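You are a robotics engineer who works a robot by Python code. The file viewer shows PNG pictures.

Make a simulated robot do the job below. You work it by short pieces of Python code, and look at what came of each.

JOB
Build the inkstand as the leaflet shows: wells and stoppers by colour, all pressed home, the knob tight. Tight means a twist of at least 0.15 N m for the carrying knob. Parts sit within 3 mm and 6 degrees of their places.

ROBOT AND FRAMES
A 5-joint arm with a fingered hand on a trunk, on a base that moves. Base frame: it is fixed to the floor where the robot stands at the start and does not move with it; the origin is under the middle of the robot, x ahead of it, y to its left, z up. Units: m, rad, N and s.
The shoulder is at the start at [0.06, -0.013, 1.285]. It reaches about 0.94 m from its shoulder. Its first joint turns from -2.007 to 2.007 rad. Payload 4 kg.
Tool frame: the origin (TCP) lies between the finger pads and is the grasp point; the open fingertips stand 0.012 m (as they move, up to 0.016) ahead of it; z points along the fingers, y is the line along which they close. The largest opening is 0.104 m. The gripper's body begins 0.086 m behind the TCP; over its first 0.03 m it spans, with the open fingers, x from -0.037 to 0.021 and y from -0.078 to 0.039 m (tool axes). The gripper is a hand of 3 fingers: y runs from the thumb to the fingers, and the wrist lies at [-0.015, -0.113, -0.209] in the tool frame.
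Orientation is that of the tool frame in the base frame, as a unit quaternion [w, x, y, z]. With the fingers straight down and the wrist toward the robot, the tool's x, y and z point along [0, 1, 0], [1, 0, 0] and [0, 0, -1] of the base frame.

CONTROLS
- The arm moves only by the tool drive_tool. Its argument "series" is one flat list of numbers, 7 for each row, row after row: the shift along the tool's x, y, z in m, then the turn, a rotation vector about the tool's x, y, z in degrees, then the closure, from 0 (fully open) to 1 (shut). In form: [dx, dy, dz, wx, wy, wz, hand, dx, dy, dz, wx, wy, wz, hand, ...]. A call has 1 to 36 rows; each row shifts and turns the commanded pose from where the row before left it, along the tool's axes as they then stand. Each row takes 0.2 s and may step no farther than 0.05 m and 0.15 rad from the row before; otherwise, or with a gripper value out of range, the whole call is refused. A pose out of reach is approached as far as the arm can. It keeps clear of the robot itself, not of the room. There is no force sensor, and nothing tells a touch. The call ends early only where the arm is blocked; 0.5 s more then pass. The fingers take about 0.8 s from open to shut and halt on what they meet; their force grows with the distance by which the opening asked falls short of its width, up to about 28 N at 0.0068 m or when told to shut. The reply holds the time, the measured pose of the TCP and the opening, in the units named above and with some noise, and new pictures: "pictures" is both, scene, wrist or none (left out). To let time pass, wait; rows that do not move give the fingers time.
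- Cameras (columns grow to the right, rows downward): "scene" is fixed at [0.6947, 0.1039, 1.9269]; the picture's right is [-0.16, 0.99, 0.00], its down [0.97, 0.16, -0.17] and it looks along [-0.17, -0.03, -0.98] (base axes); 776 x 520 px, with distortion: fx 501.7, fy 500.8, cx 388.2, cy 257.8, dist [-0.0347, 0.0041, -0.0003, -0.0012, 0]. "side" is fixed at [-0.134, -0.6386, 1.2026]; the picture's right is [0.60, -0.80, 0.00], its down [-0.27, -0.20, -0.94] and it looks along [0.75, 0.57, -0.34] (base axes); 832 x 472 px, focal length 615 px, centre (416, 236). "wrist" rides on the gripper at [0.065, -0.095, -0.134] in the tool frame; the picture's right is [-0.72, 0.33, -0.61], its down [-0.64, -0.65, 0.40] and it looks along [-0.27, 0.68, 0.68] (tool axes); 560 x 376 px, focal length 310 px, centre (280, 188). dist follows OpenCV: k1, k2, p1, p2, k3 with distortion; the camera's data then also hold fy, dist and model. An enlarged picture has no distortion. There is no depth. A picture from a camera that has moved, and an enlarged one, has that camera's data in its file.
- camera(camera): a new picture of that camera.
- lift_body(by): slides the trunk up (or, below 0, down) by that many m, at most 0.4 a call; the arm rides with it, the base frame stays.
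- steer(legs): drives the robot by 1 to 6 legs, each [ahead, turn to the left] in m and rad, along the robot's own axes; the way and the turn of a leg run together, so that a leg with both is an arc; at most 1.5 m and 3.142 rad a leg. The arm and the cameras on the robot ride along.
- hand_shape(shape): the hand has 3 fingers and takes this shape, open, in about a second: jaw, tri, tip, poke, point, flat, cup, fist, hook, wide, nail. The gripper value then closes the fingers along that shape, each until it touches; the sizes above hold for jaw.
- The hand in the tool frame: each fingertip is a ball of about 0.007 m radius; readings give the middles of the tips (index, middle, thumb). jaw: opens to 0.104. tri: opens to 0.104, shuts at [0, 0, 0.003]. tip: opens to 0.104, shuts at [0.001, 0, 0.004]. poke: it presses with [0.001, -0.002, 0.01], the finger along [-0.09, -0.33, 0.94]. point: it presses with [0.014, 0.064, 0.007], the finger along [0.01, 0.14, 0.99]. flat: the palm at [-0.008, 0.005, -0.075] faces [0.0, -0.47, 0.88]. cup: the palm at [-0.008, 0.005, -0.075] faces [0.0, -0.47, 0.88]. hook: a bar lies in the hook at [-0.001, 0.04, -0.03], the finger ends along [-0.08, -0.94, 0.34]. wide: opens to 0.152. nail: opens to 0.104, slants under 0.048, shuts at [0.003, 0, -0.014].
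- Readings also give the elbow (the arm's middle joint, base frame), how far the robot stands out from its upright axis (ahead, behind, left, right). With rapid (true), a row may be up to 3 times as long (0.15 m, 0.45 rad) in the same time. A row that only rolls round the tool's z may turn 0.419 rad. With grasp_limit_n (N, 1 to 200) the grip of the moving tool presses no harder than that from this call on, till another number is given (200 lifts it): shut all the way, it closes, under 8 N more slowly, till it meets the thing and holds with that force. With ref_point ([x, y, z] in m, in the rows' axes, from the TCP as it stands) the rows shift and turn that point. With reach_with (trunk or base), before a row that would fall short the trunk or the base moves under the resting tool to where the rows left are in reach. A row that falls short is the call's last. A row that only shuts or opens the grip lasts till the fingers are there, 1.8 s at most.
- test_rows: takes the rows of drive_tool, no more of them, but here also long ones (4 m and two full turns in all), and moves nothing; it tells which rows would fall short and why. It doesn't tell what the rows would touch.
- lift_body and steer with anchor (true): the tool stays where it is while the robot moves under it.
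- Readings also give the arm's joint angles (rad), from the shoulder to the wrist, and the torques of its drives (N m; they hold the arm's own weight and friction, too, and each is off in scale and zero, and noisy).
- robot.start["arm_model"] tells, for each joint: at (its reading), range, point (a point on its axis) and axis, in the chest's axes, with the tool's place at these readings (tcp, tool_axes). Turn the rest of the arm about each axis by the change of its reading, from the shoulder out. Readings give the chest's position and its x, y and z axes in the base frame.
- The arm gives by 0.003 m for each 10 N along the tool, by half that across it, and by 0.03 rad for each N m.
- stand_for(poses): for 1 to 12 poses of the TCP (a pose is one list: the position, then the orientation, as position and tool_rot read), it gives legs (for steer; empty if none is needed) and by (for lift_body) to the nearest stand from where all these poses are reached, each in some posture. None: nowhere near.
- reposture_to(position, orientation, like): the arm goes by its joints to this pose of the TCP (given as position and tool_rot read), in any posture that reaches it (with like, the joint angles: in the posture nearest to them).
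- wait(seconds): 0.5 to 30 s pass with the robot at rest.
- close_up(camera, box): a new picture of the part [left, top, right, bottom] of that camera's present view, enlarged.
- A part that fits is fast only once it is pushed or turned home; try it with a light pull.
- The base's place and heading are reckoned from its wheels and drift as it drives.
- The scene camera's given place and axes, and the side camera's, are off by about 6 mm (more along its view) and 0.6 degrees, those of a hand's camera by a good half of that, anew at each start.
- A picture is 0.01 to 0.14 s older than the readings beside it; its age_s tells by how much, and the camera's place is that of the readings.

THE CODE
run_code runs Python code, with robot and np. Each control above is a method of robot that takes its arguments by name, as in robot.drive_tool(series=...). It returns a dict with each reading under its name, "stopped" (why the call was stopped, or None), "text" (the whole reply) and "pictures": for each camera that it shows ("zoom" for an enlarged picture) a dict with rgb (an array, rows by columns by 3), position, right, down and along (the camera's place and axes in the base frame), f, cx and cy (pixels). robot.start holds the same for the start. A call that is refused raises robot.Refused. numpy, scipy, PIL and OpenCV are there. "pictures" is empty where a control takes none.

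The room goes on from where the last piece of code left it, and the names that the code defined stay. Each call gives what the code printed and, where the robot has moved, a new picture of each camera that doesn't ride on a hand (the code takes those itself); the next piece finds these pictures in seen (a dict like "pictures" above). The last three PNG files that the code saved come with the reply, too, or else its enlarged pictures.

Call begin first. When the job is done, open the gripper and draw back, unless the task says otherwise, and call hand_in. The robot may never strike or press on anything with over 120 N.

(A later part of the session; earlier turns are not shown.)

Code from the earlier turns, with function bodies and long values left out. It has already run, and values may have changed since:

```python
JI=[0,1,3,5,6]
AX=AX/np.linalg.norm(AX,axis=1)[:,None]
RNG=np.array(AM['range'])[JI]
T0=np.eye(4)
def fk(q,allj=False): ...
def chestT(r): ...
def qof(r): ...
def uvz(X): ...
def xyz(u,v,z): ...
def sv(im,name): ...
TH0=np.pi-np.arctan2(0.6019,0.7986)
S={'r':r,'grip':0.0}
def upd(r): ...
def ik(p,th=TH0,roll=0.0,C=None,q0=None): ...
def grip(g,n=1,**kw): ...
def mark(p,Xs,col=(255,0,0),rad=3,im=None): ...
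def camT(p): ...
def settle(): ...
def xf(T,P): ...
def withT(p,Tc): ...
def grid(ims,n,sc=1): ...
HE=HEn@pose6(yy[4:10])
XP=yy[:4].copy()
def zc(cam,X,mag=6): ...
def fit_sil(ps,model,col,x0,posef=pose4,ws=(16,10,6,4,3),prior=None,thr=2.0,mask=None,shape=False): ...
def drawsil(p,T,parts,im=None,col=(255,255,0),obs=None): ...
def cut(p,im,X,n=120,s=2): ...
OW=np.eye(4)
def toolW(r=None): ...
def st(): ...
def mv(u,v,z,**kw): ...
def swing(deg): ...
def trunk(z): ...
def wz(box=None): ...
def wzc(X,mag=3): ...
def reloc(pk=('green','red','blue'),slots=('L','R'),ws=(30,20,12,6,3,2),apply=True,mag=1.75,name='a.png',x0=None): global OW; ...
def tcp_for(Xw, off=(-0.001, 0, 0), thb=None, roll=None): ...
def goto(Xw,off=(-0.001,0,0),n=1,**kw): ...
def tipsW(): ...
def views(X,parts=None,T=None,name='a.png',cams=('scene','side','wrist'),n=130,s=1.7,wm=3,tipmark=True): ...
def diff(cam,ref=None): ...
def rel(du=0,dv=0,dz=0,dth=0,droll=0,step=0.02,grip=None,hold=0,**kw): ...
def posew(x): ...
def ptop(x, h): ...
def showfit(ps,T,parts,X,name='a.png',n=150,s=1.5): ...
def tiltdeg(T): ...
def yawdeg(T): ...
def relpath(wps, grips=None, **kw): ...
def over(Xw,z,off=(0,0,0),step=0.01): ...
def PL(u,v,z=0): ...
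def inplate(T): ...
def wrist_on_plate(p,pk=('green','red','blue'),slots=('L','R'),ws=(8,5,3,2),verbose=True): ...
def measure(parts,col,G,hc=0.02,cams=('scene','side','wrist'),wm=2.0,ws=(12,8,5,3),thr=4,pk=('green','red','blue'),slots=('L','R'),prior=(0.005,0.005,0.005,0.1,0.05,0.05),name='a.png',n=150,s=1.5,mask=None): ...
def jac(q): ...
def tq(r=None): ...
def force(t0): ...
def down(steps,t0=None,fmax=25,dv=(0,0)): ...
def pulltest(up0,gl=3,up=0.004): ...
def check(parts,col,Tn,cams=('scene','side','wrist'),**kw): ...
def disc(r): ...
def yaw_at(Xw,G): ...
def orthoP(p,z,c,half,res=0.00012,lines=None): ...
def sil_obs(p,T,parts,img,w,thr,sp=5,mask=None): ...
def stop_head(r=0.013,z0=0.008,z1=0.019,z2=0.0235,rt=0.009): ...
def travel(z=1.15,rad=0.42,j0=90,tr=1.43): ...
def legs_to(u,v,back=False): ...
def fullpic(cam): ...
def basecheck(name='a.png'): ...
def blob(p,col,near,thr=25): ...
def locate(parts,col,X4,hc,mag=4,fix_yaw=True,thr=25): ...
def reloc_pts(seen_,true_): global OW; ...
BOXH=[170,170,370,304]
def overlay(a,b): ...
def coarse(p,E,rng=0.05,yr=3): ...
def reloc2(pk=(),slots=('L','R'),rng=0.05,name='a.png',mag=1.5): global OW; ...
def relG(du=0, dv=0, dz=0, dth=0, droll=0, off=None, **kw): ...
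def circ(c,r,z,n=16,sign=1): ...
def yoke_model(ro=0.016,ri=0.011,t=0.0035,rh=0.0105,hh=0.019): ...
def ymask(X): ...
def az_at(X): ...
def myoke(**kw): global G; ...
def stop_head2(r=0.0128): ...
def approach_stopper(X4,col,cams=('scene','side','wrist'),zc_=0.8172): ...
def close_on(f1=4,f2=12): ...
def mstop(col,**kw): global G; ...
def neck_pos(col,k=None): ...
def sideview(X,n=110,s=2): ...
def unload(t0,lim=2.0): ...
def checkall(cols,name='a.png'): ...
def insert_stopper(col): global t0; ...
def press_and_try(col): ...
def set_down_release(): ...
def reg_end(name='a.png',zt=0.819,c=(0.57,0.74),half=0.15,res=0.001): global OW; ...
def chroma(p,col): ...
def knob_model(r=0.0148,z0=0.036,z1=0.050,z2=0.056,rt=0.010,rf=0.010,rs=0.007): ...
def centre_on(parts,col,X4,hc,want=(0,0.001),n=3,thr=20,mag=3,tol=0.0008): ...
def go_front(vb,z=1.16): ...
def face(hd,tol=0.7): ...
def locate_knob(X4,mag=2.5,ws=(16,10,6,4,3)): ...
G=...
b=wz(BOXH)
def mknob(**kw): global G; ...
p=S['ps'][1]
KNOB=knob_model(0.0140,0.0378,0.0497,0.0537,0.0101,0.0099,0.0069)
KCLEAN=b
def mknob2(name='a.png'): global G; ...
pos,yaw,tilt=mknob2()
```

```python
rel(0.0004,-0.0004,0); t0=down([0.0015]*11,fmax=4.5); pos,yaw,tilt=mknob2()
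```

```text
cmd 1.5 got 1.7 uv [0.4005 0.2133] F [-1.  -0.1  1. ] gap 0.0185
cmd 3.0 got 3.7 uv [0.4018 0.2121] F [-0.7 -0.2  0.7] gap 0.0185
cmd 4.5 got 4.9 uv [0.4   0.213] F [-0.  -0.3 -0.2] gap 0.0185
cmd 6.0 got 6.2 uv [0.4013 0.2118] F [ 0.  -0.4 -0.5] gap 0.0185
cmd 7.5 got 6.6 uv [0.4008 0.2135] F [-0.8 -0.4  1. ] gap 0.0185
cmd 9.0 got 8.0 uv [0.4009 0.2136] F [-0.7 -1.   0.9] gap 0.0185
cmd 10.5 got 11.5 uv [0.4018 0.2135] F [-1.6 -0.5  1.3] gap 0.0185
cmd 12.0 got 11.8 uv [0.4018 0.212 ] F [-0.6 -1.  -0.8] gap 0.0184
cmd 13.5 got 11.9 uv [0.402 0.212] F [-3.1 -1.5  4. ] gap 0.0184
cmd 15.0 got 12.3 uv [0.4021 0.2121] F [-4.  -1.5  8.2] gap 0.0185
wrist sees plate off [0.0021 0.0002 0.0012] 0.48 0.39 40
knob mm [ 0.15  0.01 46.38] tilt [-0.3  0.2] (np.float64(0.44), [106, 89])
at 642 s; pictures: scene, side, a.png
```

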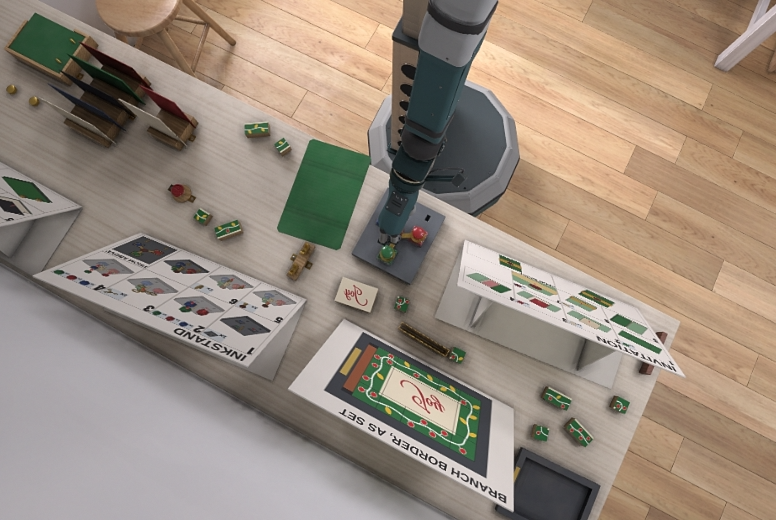

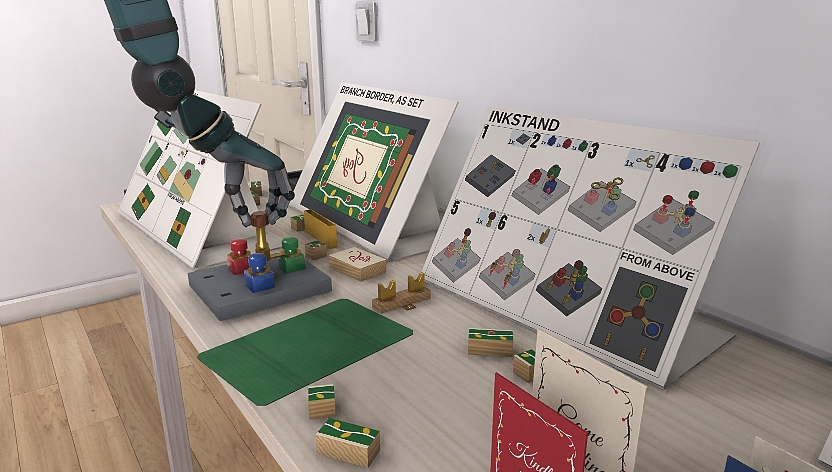

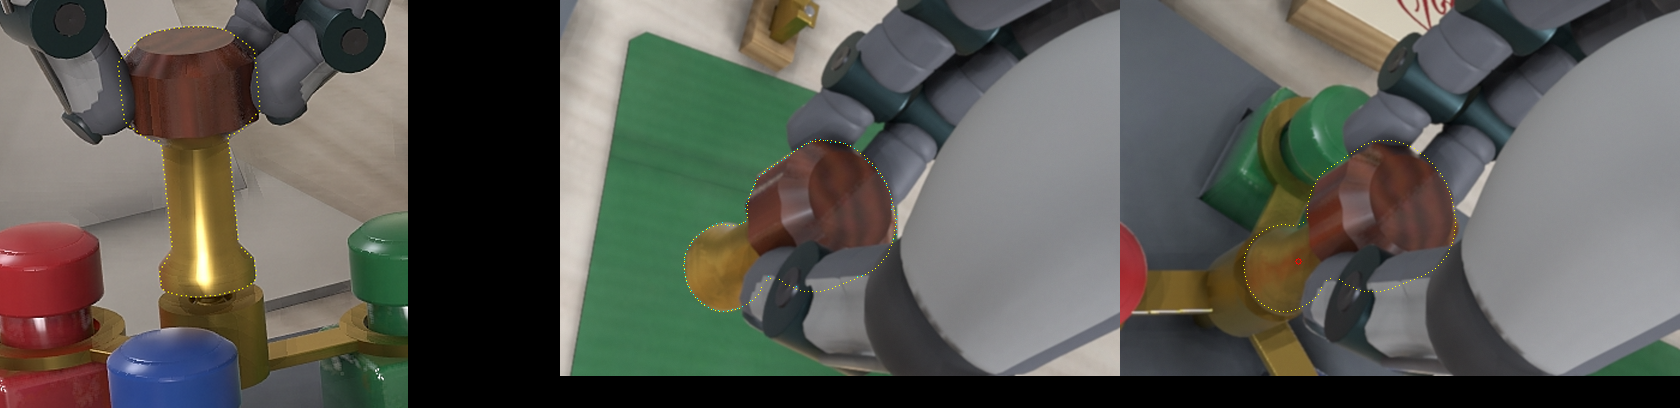

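```python
rel(-0.0004,0,0.002); print(force(t0)); grip(1.0,1,grasp_limit_n=4); grip(0.56,2); rel(0,0,0.045,step=0.01); settle(); st()
def knob_side(z0,name=None):
    p=zc('side',PL(0,0,0.07)); ps=[p,zc('scene',PL(0,0,0.07))]
    x=fit_sil(ps[:1],KNOB,'knob',[*PL(0,0,z0),0,0,0],posef=posew,prior=(0.0003,0.0003,0.004,0.0001,0.01,0.01),ws=(8,5,3),thr=1.5); pos,yaw,tilt=inplate(posew(x))
    print('knob z %.2f'%(pos[2]*1000),(pos[:2]*1000).round(1),tilt.round(1),S['fit'])
    im=cut(p,drawsil(p,posew(x),KNOB),PL(0,0,0.07),200,1.6)
    if name: sv(im,name)
    return pos[2],im
zk,im=knob_side(0.0464,'a.png')
def pose_for(X,off,thb,roll):
    p=tcp_for(X,off,thb,roll); q,ok=ik(p,thb,roll); return p,q,ok
OFFK=(0,0.001,0.0027); HC=0.0437
for ro in (-150,-75,0,75,150):
    p,q,ok=pose_for(PL(0,0,zk+HC),OFFK,np.pi,np.radians(ro)); T=OW@chestT(S['r'])@fk(q); print(ro,ok,q,'cam',uvz(xf(T,HE[:3,3])[0]),'axis',T[:3,:3]@np.array([0,0.6019,0.7986]))
```

```text
[-1.5678  1.9664  1.4564]
t 646.2 tcp [0.4004 0.2129 0.962 ] az -4.7 z-axis [ 0.0031  0.0403 -0.9992] gap 0.0441 base [-0.1336  0.1512 91.568 ] trunk 1.3322 J [ 1.627  0.934  1.951 -0.391  0.068] tq [  0.75 -17.23  -3.29  -0.73   0.04]
knob z 46.48 [-0. -0.] [-0.2 -0.4] (np.float64(0.37), [118])
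-150 True [ 1.5368  1.1022  1.5765  0.4629 -2.618 ] cam [0.366  0.1598 1.0806] axis [-0.0001  0.0002 -1.    ]
-75 True [ 1.5371  1.1894  1.3553  0.5969 -1.309 ] cam [0.3406 0.2329 1.0806] axis [-0.      0.0001 -1.    ]
0 True [1.6231 1.2172 1.2886 0.6358 0.    ] cam [0.4101 0.2757 1.0806] axis [-0.0001  0.     -1.    ]
75 True [1.6674 1.1325 1.4972 0.5118 1.309 ] cam [0.4643 0.2174 1.0806] axis [-0.0002  0.0001 -1.    ]
150 True [1.6042 1.0801 1.6364 0.4251 2.618 ] cam [0.4255 0.1543 1.0806] axis [-0.0002  0.0001 -1.    ]
at 646 s; pictures: scene, side, a.png
```

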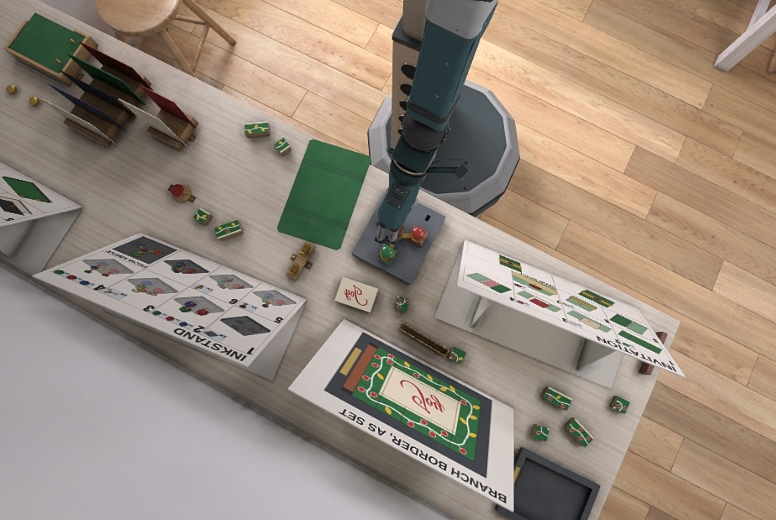

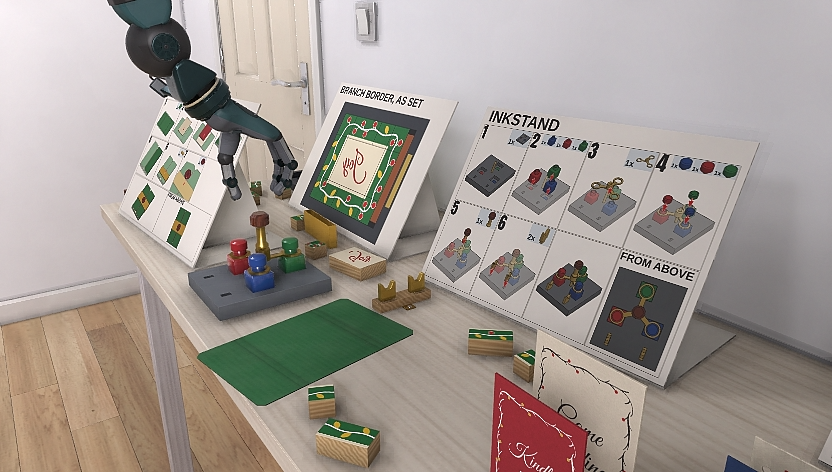

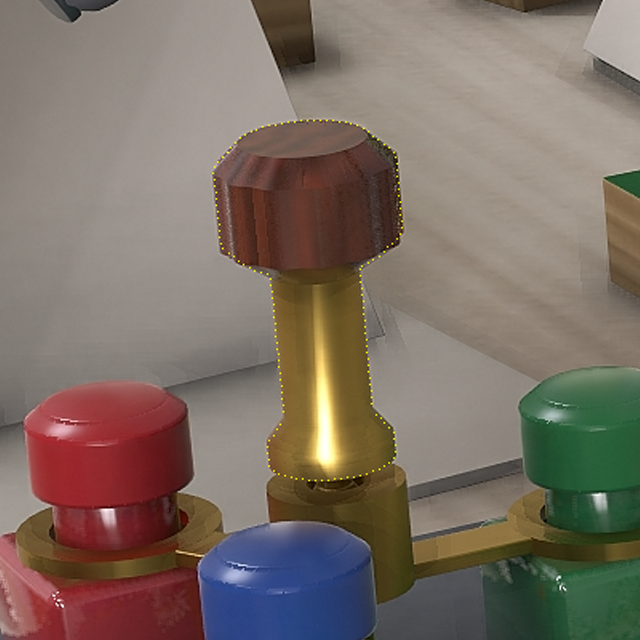

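```python
import inspect
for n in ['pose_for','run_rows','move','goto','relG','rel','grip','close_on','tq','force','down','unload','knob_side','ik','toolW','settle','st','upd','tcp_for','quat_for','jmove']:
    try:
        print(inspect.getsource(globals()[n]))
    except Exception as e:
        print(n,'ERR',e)
print(S.keys())
st()
```

```text
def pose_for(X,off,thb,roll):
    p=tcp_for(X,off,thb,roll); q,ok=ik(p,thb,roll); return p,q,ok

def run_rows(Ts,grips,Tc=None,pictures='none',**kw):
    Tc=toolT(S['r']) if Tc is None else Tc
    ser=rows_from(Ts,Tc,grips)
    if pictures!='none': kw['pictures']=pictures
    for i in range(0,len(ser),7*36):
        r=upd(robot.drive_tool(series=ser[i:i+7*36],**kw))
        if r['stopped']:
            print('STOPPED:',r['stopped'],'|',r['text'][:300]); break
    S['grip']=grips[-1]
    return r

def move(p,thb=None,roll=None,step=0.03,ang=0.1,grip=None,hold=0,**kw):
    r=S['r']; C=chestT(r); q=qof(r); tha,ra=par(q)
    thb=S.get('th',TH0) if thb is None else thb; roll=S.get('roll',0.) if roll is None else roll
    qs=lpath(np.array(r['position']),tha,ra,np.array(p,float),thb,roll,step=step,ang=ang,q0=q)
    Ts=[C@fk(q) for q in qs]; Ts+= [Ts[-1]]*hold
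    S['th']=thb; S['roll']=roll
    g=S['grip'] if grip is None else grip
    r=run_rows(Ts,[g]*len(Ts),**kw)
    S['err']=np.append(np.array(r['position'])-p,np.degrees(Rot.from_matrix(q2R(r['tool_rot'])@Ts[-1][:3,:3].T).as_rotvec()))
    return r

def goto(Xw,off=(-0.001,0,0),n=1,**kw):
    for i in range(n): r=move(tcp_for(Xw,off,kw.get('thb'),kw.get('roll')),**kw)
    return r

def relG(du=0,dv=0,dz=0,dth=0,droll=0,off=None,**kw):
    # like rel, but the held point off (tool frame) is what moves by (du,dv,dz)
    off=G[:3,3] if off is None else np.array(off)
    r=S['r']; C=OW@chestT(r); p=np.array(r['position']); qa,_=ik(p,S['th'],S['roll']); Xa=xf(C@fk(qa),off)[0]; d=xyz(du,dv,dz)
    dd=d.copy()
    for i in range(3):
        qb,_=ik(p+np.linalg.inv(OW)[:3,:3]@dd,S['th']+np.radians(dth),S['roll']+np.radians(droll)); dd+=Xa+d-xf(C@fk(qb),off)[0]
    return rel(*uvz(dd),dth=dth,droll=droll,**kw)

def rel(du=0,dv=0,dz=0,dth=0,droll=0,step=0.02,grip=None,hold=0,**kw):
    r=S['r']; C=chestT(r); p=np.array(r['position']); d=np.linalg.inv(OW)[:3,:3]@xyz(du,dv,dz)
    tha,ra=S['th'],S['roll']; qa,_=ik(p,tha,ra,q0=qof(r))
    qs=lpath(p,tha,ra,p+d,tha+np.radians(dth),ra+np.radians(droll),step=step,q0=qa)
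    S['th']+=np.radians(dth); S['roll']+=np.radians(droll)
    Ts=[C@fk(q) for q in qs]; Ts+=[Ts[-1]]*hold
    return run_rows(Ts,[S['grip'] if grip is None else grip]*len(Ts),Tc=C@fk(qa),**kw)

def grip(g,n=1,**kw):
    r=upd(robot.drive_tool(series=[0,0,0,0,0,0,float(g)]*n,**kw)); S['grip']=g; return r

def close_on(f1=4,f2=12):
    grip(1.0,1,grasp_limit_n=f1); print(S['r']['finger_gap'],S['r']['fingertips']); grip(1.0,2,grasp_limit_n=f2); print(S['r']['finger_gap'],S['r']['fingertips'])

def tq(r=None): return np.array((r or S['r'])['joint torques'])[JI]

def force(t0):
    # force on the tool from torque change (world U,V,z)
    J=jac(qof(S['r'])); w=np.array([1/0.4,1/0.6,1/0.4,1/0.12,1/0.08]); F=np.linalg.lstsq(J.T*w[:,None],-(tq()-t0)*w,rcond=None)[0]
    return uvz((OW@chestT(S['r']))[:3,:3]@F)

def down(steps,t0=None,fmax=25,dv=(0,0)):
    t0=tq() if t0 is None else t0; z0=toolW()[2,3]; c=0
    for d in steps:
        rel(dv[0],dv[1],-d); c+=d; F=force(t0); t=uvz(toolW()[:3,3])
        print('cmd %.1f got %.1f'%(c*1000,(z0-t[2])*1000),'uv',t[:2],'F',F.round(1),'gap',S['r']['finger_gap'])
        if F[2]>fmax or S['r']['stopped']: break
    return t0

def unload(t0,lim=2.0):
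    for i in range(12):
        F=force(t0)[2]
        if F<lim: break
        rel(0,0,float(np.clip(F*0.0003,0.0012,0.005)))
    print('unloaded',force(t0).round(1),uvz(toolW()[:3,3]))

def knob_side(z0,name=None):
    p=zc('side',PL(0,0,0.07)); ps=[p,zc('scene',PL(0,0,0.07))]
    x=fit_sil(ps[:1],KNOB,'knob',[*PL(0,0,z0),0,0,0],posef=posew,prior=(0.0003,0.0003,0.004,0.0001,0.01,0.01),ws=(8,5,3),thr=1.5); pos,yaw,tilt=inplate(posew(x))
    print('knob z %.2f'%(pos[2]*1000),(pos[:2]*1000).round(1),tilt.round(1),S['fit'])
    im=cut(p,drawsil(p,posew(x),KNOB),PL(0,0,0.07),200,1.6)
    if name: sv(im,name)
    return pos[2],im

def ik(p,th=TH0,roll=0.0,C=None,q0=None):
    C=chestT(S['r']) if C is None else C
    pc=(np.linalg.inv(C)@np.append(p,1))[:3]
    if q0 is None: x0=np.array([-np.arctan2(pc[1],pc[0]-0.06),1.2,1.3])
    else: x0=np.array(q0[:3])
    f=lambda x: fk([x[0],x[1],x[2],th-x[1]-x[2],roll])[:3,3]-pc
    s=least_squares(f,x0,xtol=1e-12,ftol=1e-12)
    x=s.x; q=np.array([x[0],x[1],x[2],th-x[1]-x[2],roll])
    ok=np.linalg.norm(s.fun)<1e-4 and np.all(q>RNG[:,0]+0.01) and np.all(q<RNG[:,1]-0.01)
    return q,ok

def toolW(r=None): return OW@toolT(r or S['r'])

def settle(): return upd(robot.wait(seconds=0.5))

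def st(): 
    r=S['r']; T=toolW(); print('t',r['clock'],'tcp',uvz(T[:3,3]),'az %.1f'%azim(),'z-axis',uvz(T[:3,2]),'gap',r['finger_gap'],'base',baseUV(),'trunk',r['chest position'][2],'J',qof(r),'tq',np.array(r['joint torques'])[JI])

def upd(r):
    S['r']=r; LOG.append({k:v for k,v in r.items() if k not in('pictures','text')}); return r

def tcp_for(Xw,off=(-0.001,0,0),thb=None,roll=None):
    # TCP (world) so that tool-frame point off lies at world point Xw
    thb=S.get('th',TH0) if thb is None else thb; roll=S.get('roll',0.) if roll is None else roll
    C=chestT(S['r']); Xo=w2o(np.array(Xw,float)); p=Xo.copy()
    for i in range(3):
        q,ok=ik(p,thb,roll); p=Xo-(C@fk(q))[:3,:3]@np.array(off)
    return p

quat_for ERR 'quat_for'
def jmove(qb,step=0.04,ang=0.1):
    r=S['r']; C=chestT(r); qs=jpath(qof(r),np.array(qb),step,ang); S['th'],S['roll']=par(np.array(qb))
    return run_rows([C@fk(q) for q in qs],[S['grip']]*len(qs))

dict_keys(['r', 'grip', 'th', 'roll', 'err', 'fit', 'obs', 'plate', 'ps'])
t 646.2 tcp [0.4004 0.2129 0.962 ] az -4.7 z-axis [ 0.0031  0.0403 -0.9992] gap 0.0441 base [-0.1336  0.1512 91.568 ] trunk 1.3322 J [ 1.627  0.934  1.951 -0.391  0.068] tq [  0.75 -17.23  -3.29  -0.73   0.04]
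at 646 s; pictures: none, as the robot has not moved
```

```python
z,im=knob_side(0.0465,'k0.png')
p=robot.camera(camera='scene')['pictures']['scene']; 
from PIL import Image
Image.fromarray(p['rgb']).save('scene.png')
p=robot.camera(camera='wrist')['pictures']['wrist']; Image.fromarray(p['rgb']).save('wrist.png')
print(OFFK,HC,TH0,RNG,JI)
```

```text
knob z 46.48 [-0. -0.] [-0.2 -0.4] (np.float64(0.37), [120])
(0, 0.001, 0.0027) 0.0437 2.495731596376706 [[-1.9548  1.9548]
 [-0.3142  2.7053]
 [ 0.0349  2.5656]
 [-2.0071  2.0071]
 [-3.002   3.002 ]] [0, 1, 3, 5, 6]
at 646 s; pictures: k0.png, scene.png, wrist.png
```

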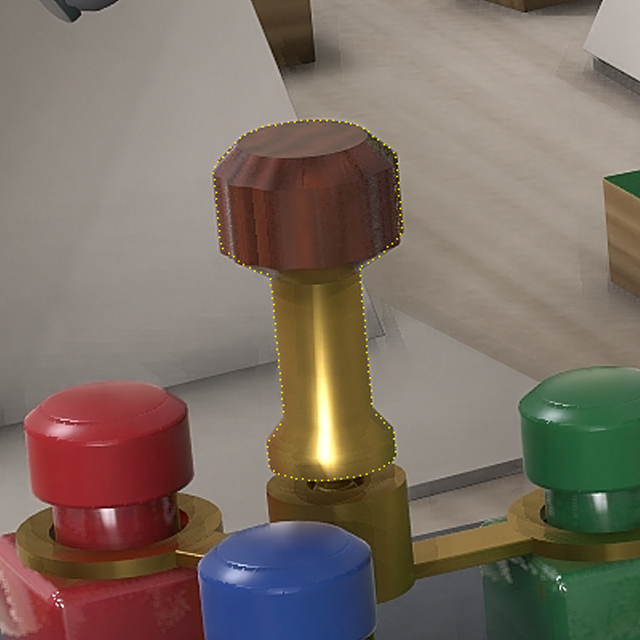

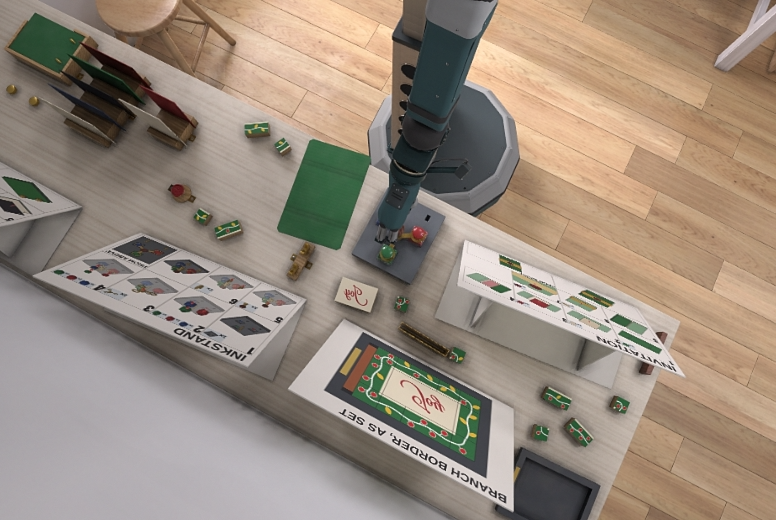

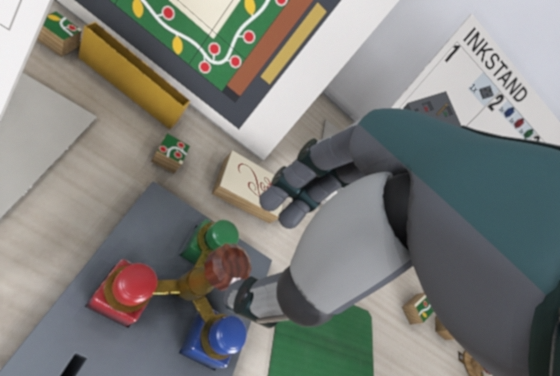

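```python
AR=T0[:3,:3].T@AX[4]; print('roll axis in tool',AR)
zk=0.0465
rel(0,0,0.035)
goto(PL(0,0,zk+HC+0.075),off=OFFK,thb=np.pi,roll=0.0,step=0.02); st()
def pivW(r=None): return xf(toolW(r),np.array(OFFK))[0]
def axW(r=None): return toolW(r)[:3,:3]@AR
def pst(n=1):
    P=[];A=[];Q=[]
    for i in range(n):
        if i: upd(robot.drive_tool(series=[0,0,0,0,0,0,float(S['grip'])]))
        P.append(pivW()); A.append(axW()); Q.append(tq())
    P=np.mean(P,0); A=np.mean(A,0); Q=np.mean(Q,0)
    d=uvz(P-PL(0,0,0))*1000
    print('t %.0f'%S['r']['clock'],'pivot',d.round(1),'tilt',np.degrees(uvz(A)[:2]).round(2),'roll %.1f'%np.degrees(qof(S['r'])[4]),'gap',S['r']['finger_gap'],'tq',Q.round(2))
    return d,A,Q
pst(3)
print(S['r']['fingertips'])
views(PL(0,0,0.11),name='a.png')
```

```text
roll axis in tool [0.0001 0.6019 0.7986]
t 649.1 tcp [0.3996 0.2123 0.9912] az -1.6 z-axis [-0.603   0.0167 -0.7976] gap 0.0442 base [-0.1334  0.151  91.568 ] trunk 1.3322 J [1.625 1.035 1.398 0.71  0.003] tq [  0.39 -20.96  -5.05  -0.12   0.02]
t 650 pivot [ -2.1  -0.4 165.5] tilt [-0.05 -0.02] roll 0.3 gap 0.0442 tq [  0.75 -20.82  -4.89  -0.13  -0.01]
[[0.0092, 0.0304, 0.0039], [-0.0078, 0.03, 0.0043], [0.0005, -0.0307, 0.0026]]
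at 650 s; pictures: scene, side, a.png
```

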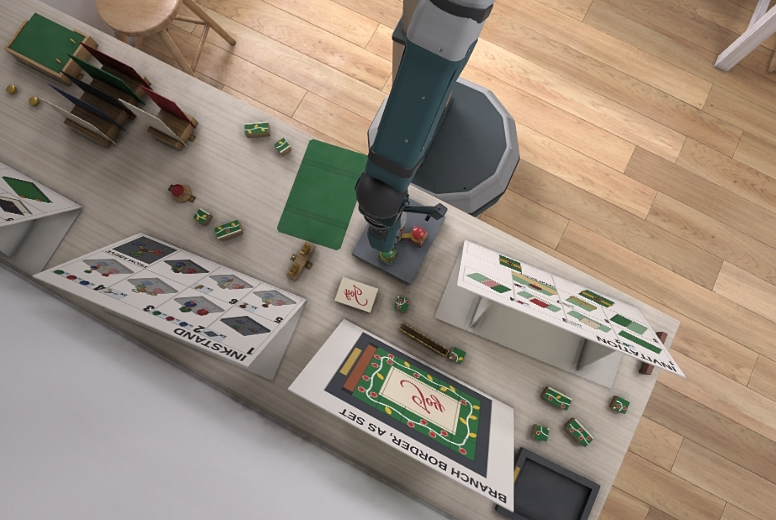

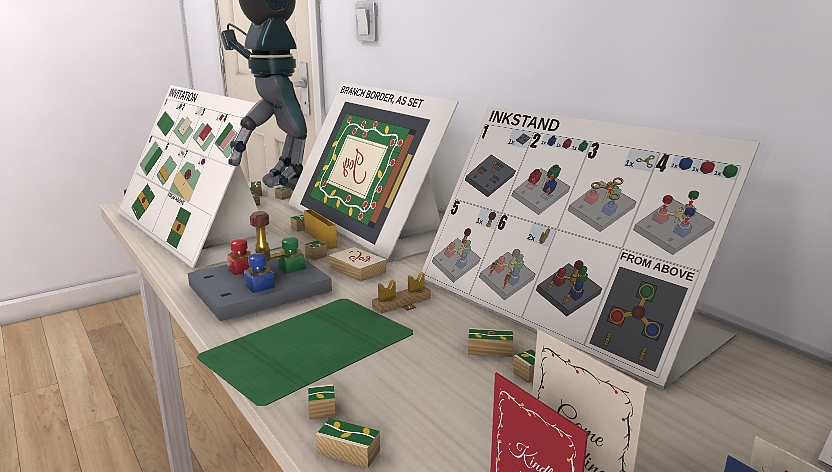

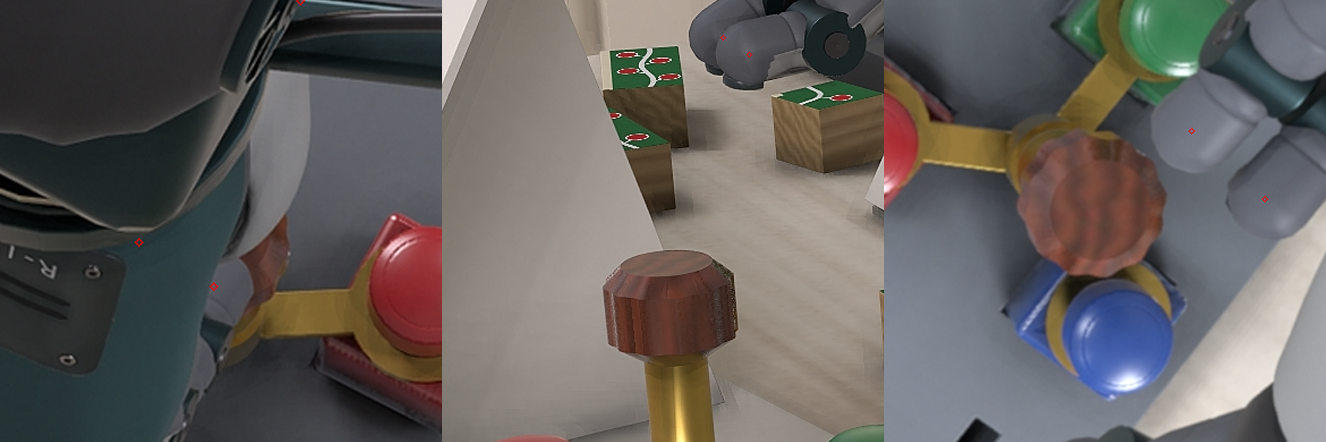

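```python
def spin(deg,dz=0.,g=None,per=7.5,hold=0,**kw):
    # clockwise from above for deg>0; dz<0 goes down
    n=int(np.ceil(abs(deg)/per)); g=S['grip'] if g is None else g
    row=list(-AR*dz/n)+list(AR*deg/n)+[g]
    rows=[row]*n+[[0,0,0,0,0,0,g]]*hold
    for i in range(0,len(rows),36):
        r=upd(robot.drive_tool(series=[float(x) for rw in rows[i:i+36] for x in rw],ref_point=[float(x) for x in OFFK],**kw))
        if r['stopped']: print('STOPPED',r['stopped'],r['text'][:300]); break
    S['grip']=g; S['th'],S['roll']=np.pi,qof(S['r'])[4]
    return r
ims=[]
for k in range(5):
    spin(-30); pst(3)
    p=zc('side',pivW()+np.array([0,0,-0.01]),3.5); ims.append(cut(p,mark(p,np.vstack([tipsW(),pivW()]),rad=2),pivW()+np.array([0,0,-0.01]),200,1.1))
sv(grid(ims,3),'a.png')
```

```text
t 651 pivot [ -0.9  -0.5 166.8] tilt [ 0.09 -0.  ] roll -27.8 gap 0.0442 tq [  0.78 -20.29  -5.16   0.06  -0.01]
t 653 pivot [ -0.5  -0.4 166.3] tilt [0.2  0.07] roll -55.9 gap 0.0442 tq [  0.85 -19.87  -5.16   0.09  -0.01]
t 655 pivot [ -1.4  -1.4 167.1] tilt [0.32 0.03] roll -84.5 gap 0.0442 tq [  1.03 -19.45  -4.94   0.12   0.  ]
t 657 pivot [ -2.3   1.3 166.9] tilt [0.17 0.01] roll -113.9 gap 0.0442 tq [  1.01 -19.02  -4.64   0.1    0.  ]
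t 659 pivot [ -2.   -0.9 166. ] tilt [0.19 0.07] roll -144.5 gap 0.0442 tq [  0.8  -18.53  -4.27   0.1    0.01]
at 659 s; pictures: scene, side, a.png
```

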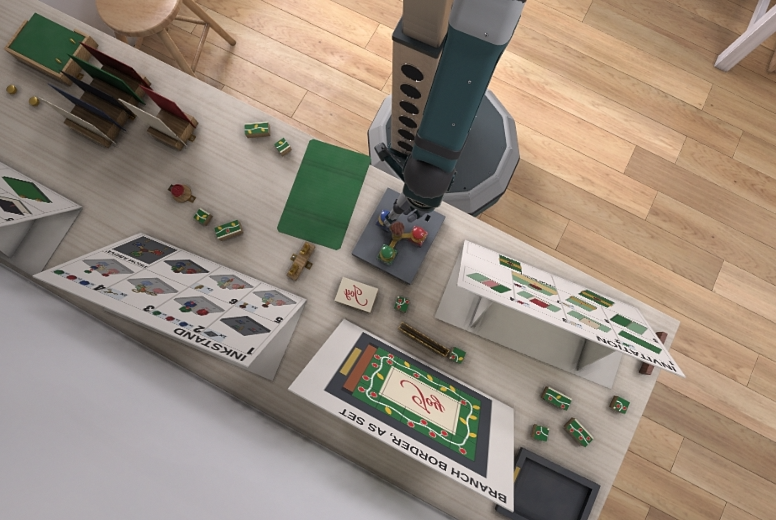

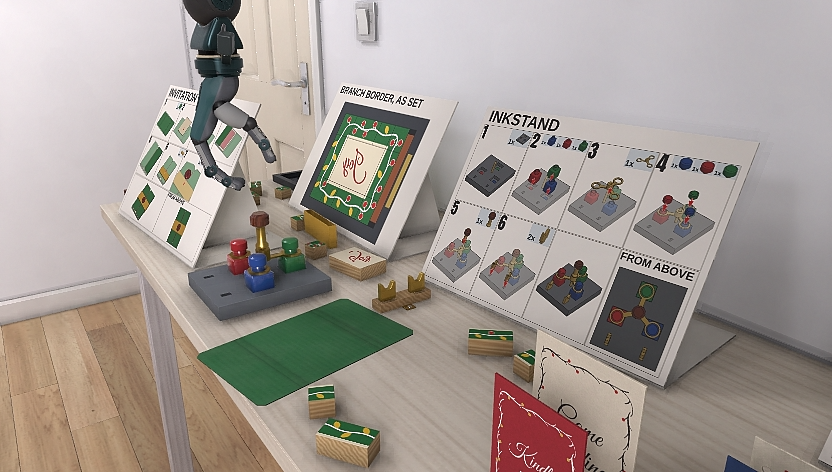

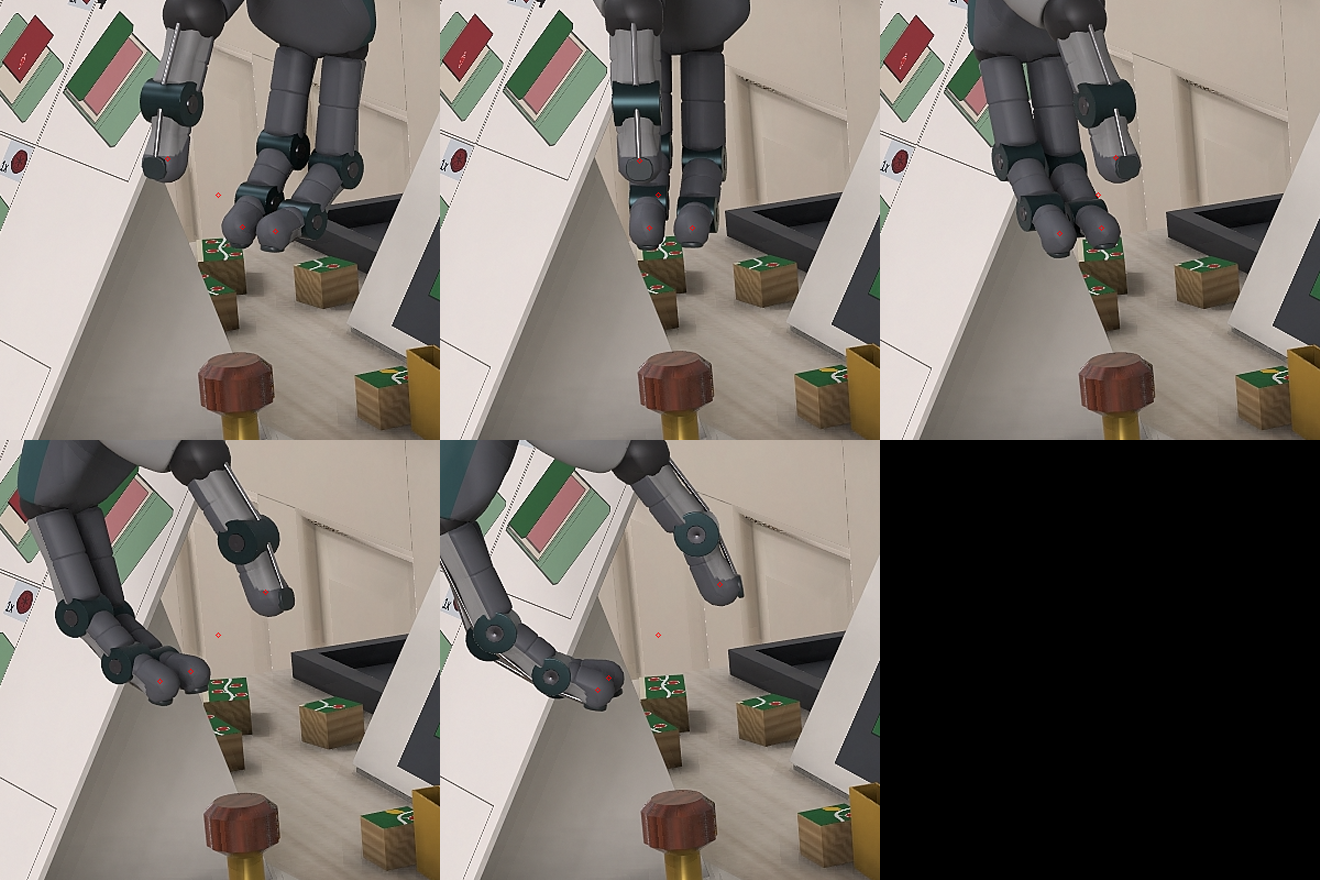

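```python
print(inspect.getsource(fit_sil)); print(KNOB if len(str(KNOB))<400 else type(KNOB))
grip(0.5,2)
def shift(du,dv,dz,n=1,g=None,**kw):
    # pure translation, world U,V,z
    d=toolW()[:3,:3].T@xyz(du,dv,dz)/n; g=S['grip'] if g is None else g
    r=upd(robot.drive_tool(series=[float(x) for x in list(d)+[0,0,0,g]]*n,**kw)); S['grip']=g
    if r['stopped']: print('STOPPED',r['stopped'],r['text'][:300])
    return r
d,A,Q=pst(5)
shift(-d[0]/1000,-d[1]/1000,(zk+HC+0.03)-d[2]/1000,n=4)
d,A,Q=pst(5)
ps=views(PL(0,0,0.09),KNOB,posew([*PL(0,0,zk),0,0,0]),name='a.png')
```

```text
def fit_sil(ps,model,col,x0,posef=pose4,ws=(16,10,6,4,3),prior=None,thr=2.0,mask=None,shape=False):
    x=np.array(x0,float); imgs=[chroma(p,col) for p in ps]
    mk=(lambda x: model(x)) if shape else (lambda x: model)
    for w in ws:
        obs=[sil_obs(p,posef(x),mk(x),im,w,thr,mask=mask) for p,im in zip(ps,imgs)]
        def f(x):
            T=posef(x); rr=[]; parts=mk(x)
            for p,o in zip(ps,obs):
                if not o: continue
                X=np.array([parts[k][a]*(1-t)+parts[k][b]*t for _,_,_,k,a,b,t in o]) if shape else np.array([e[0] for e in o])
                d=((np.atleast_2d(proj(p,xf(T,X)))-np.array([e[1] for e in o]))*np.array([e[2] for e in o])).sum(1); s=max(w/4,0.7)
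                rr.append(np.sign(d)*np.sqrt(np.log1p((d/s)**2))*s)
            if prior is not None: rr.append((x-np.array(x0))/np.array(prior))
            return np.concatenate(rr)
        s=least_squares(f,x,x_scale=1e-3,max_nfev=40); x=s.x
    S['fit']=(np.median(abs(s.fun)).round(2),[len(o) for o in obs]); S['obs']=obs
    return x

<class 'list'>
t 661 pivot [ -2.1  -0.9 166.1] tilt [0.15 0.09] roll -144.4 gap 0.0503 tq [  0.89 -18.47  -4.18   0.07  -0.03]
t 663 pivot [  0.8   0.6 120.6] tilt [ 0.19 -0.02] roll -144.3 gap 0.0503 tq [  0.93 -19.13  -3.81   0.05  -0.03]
at 663 s; pictures: scene, side, a.png
```

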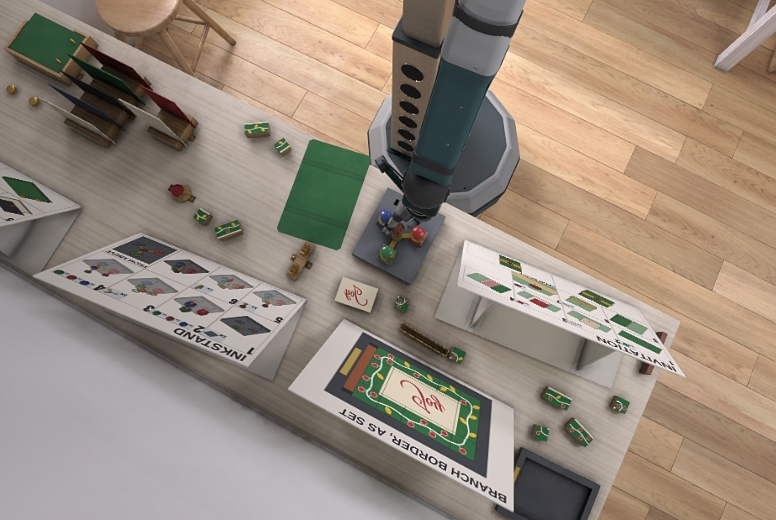

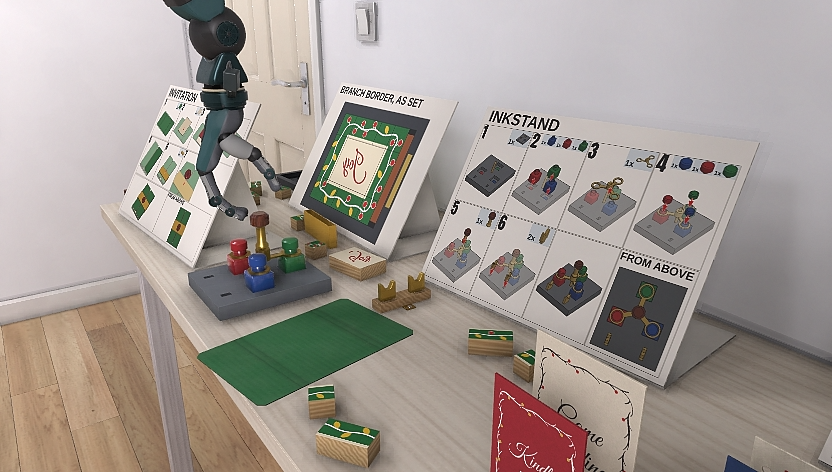

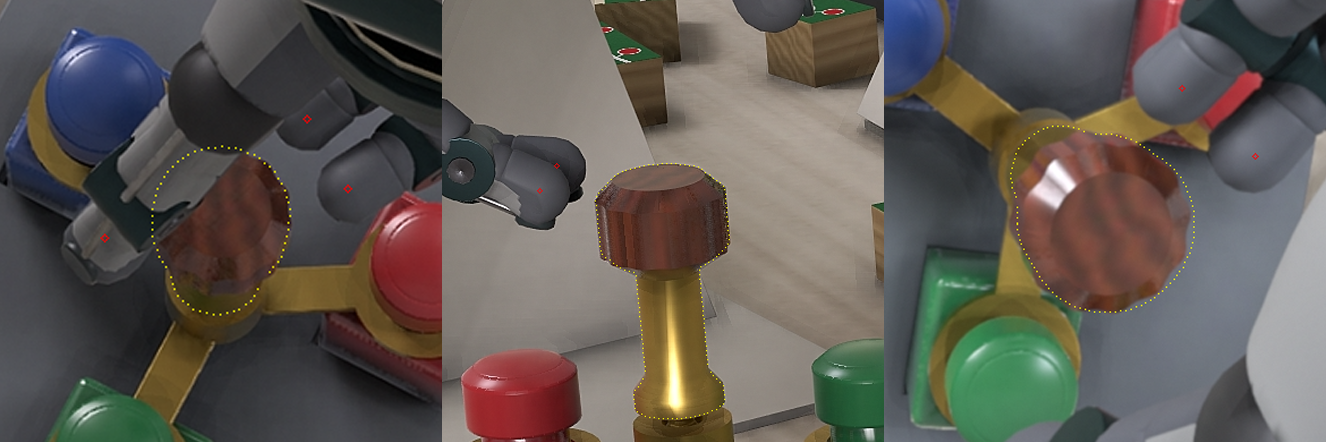

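```python
shift(-0.0004,-0.0003,-0.0302,n=4)
d,A,Q0t=pst(5); t0=Q0t
p=zc('side',PL(0,0,0.08)); i0=cut(p,mark(p,tipsW(),rad=2),PL(0,0,0.08),220,1.3)
grip(1.0,1,grasp_limit_n=3); print(S['r']['fingertips']); d,A,Q=pst(3); print(force(t0).round(1))
p=zc('side',PL(0,0,0.08)); i1=cut(p,drawsil(p,posew([*PL(0,0,zk),0,0,0]),KNOB),PL(0,0,0.08),220,1.3)
p=wzc(PL(0,0,0.09),3); i2=cut(p,drawsil(p,posew([*PL(0,0,zk),0,0,0]),KNOB),PL(0,0,0.09),180,1.6)
sv(grid([i0,i1,i2],3),'a.png')
```

```text
t 666 pivot [ 0.8 -1.3 89.2] tilt [ 0.19 -0.02] roll -144.5 gap 0.0503 tq [  0.81 -19.46  -3.72   0.04  -0.03]
[[0.009, 0.0193, 0.0042], [-0.0078, 0.0186, 0.0036], [-0.0001, -0.0195, 0.0025]]
t 668 pivot [ 1.  -1.5 89. ] tilt [ 0.19 -0.02] roll -144.6 gap 0.023 tq [  0.79 -19.62  -3.75   0.16  -0.02]
[ 0.5 -0.1 -1.3]
at 668 s; pictures: scene, side, a.png
```

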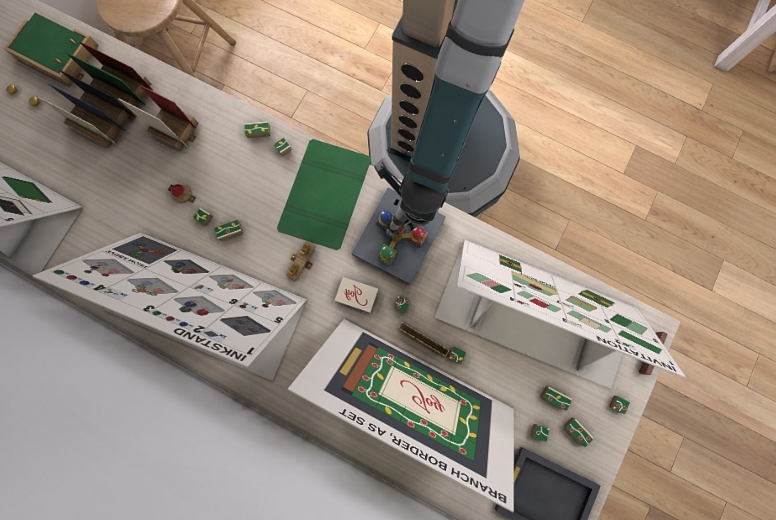

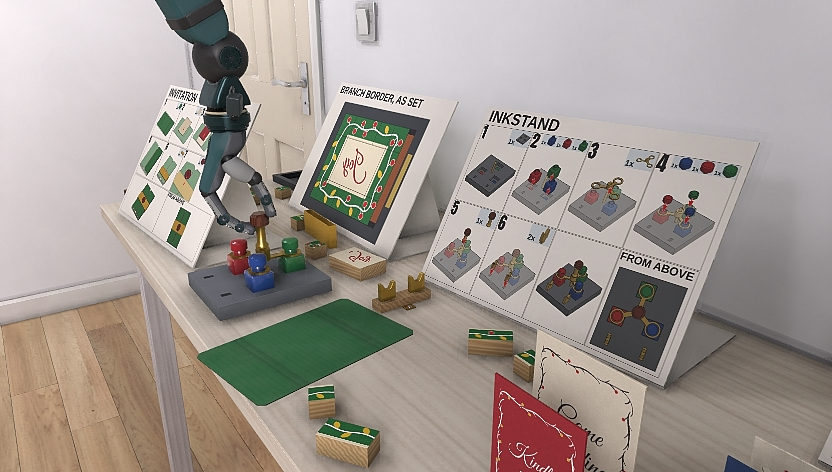

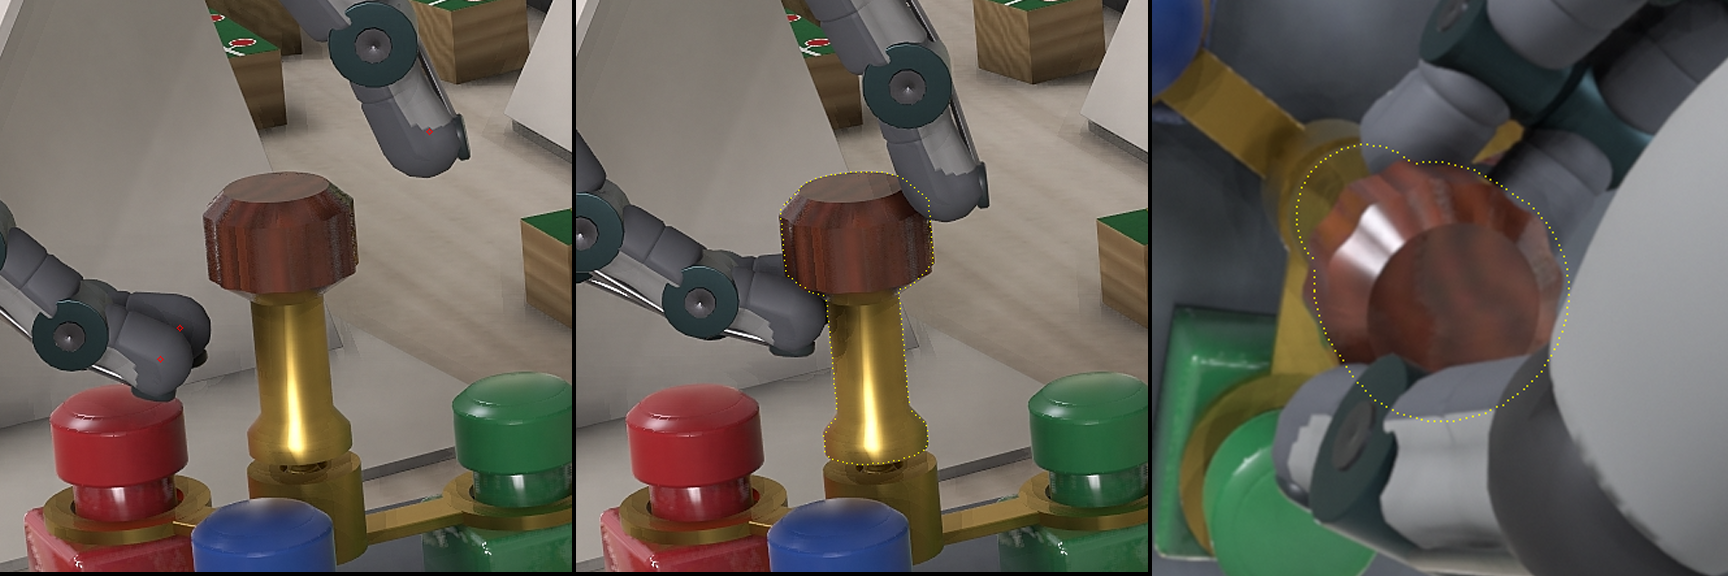

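```python
grip(1.0,2,grasp_limit_n=10); print(S['r']['fingertips']); d,A,Q=pst(3); print(force(t0).round(1))
def kz(z0):
    p=zc('side',PL(0,0,0.07))
    lo=lambda X: True
    x=fit_sil([p],KNOB,'knob',[*PL(0,0,z0),0,0,0],posef=posew,prior=(0.0006,0.0006,0.004,0.0001,0.01,0.01),ws=(8,5,3),thr=1.5); pos,yaw,tilt=inplate(posew(x))
    print('   knob z %.2f'%(pos[2]*1000),(pos[:2]*1000).round(1),tilt.round(1),S['fit'])
    return pos[2],cut(p,drawsil(p,posew([*PL(0,0,0.0465),0,0,0]),KNOB),PL(0,0,0.07),170,1.25)
def wk():
    p=wzc(pivW(),3); return cut(p,np.asarray(p['rgb']),pivW(),170,1.25)
ims=[];wi=[]
shift(0,0,-0.0006)
for k in range(4):
    spin(30,dz=-0.0001); d,A,Q=pst(2); z,im=kz(zk); ims.append(im); wi.append(wk())
    if abs(Q[4])>0.2 or S['r']['stopped']: break
sv(grid(ims+wi,len(ims)),'a.png')
```

```text
[[0.0092, 0.0174, 0.0037], [-0.0091, 0.0179, 0.0035], [0.0006, -0.0186, 0.0031]]
t 669 pivot [ 1.  -1.8 89.1] tilt [0.14 0.04] roll -144.6 gap 0.0217 tq [  0.17 -19.36  -3.57   0.18  -0.  ]
[ 0.6 -1.2 -0.4]
t 671 pivot [-0.2  0.1 89.7] tilt [-0.04  0.05] roll -113.9 gap 0.0218 tq [ -1.12 -21.    -4.64  -0.04  -0.06]
   knob z 46.39 [ 0.  -0.1] [-0.4 -0.3] (np.float64(0.35), [105])
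t 673 pivot [-0.8 -0.1 89.3] tilt [-0.01 -0.05] roll -84.3 gap 0.0201 tq [ -0.82 -22.22  -5.28  -0.37  -0.04]
   knob z 46.46 [-0.  0.] [ 0.2 -0.1] (np.float64(0.39), [107])
t 674 pivot [-0.8 -0.  89.7] tilt [-0.11  0.02] roll -56.0 gap 0.02 tq [ -0.26 -21.48  -5.6   -0.73   0.  ]
   knob z 46.41 [0.  0.1] [-0.1 -0.1] (np.float64(0.4), [106])
t 676 pivot [-1.3  0.7 88.8] tilt [-0.06  0.02] roll -27.8 gap 0.0212 tq [  0.52 -22.68  -5.38  -0.13   0.01]
   knob z 46.14 [0.1 0.1] [-0.3 -0.1] (np.float64(0.33), [104])
at 676 s; pictures: scene, side, a.png
```

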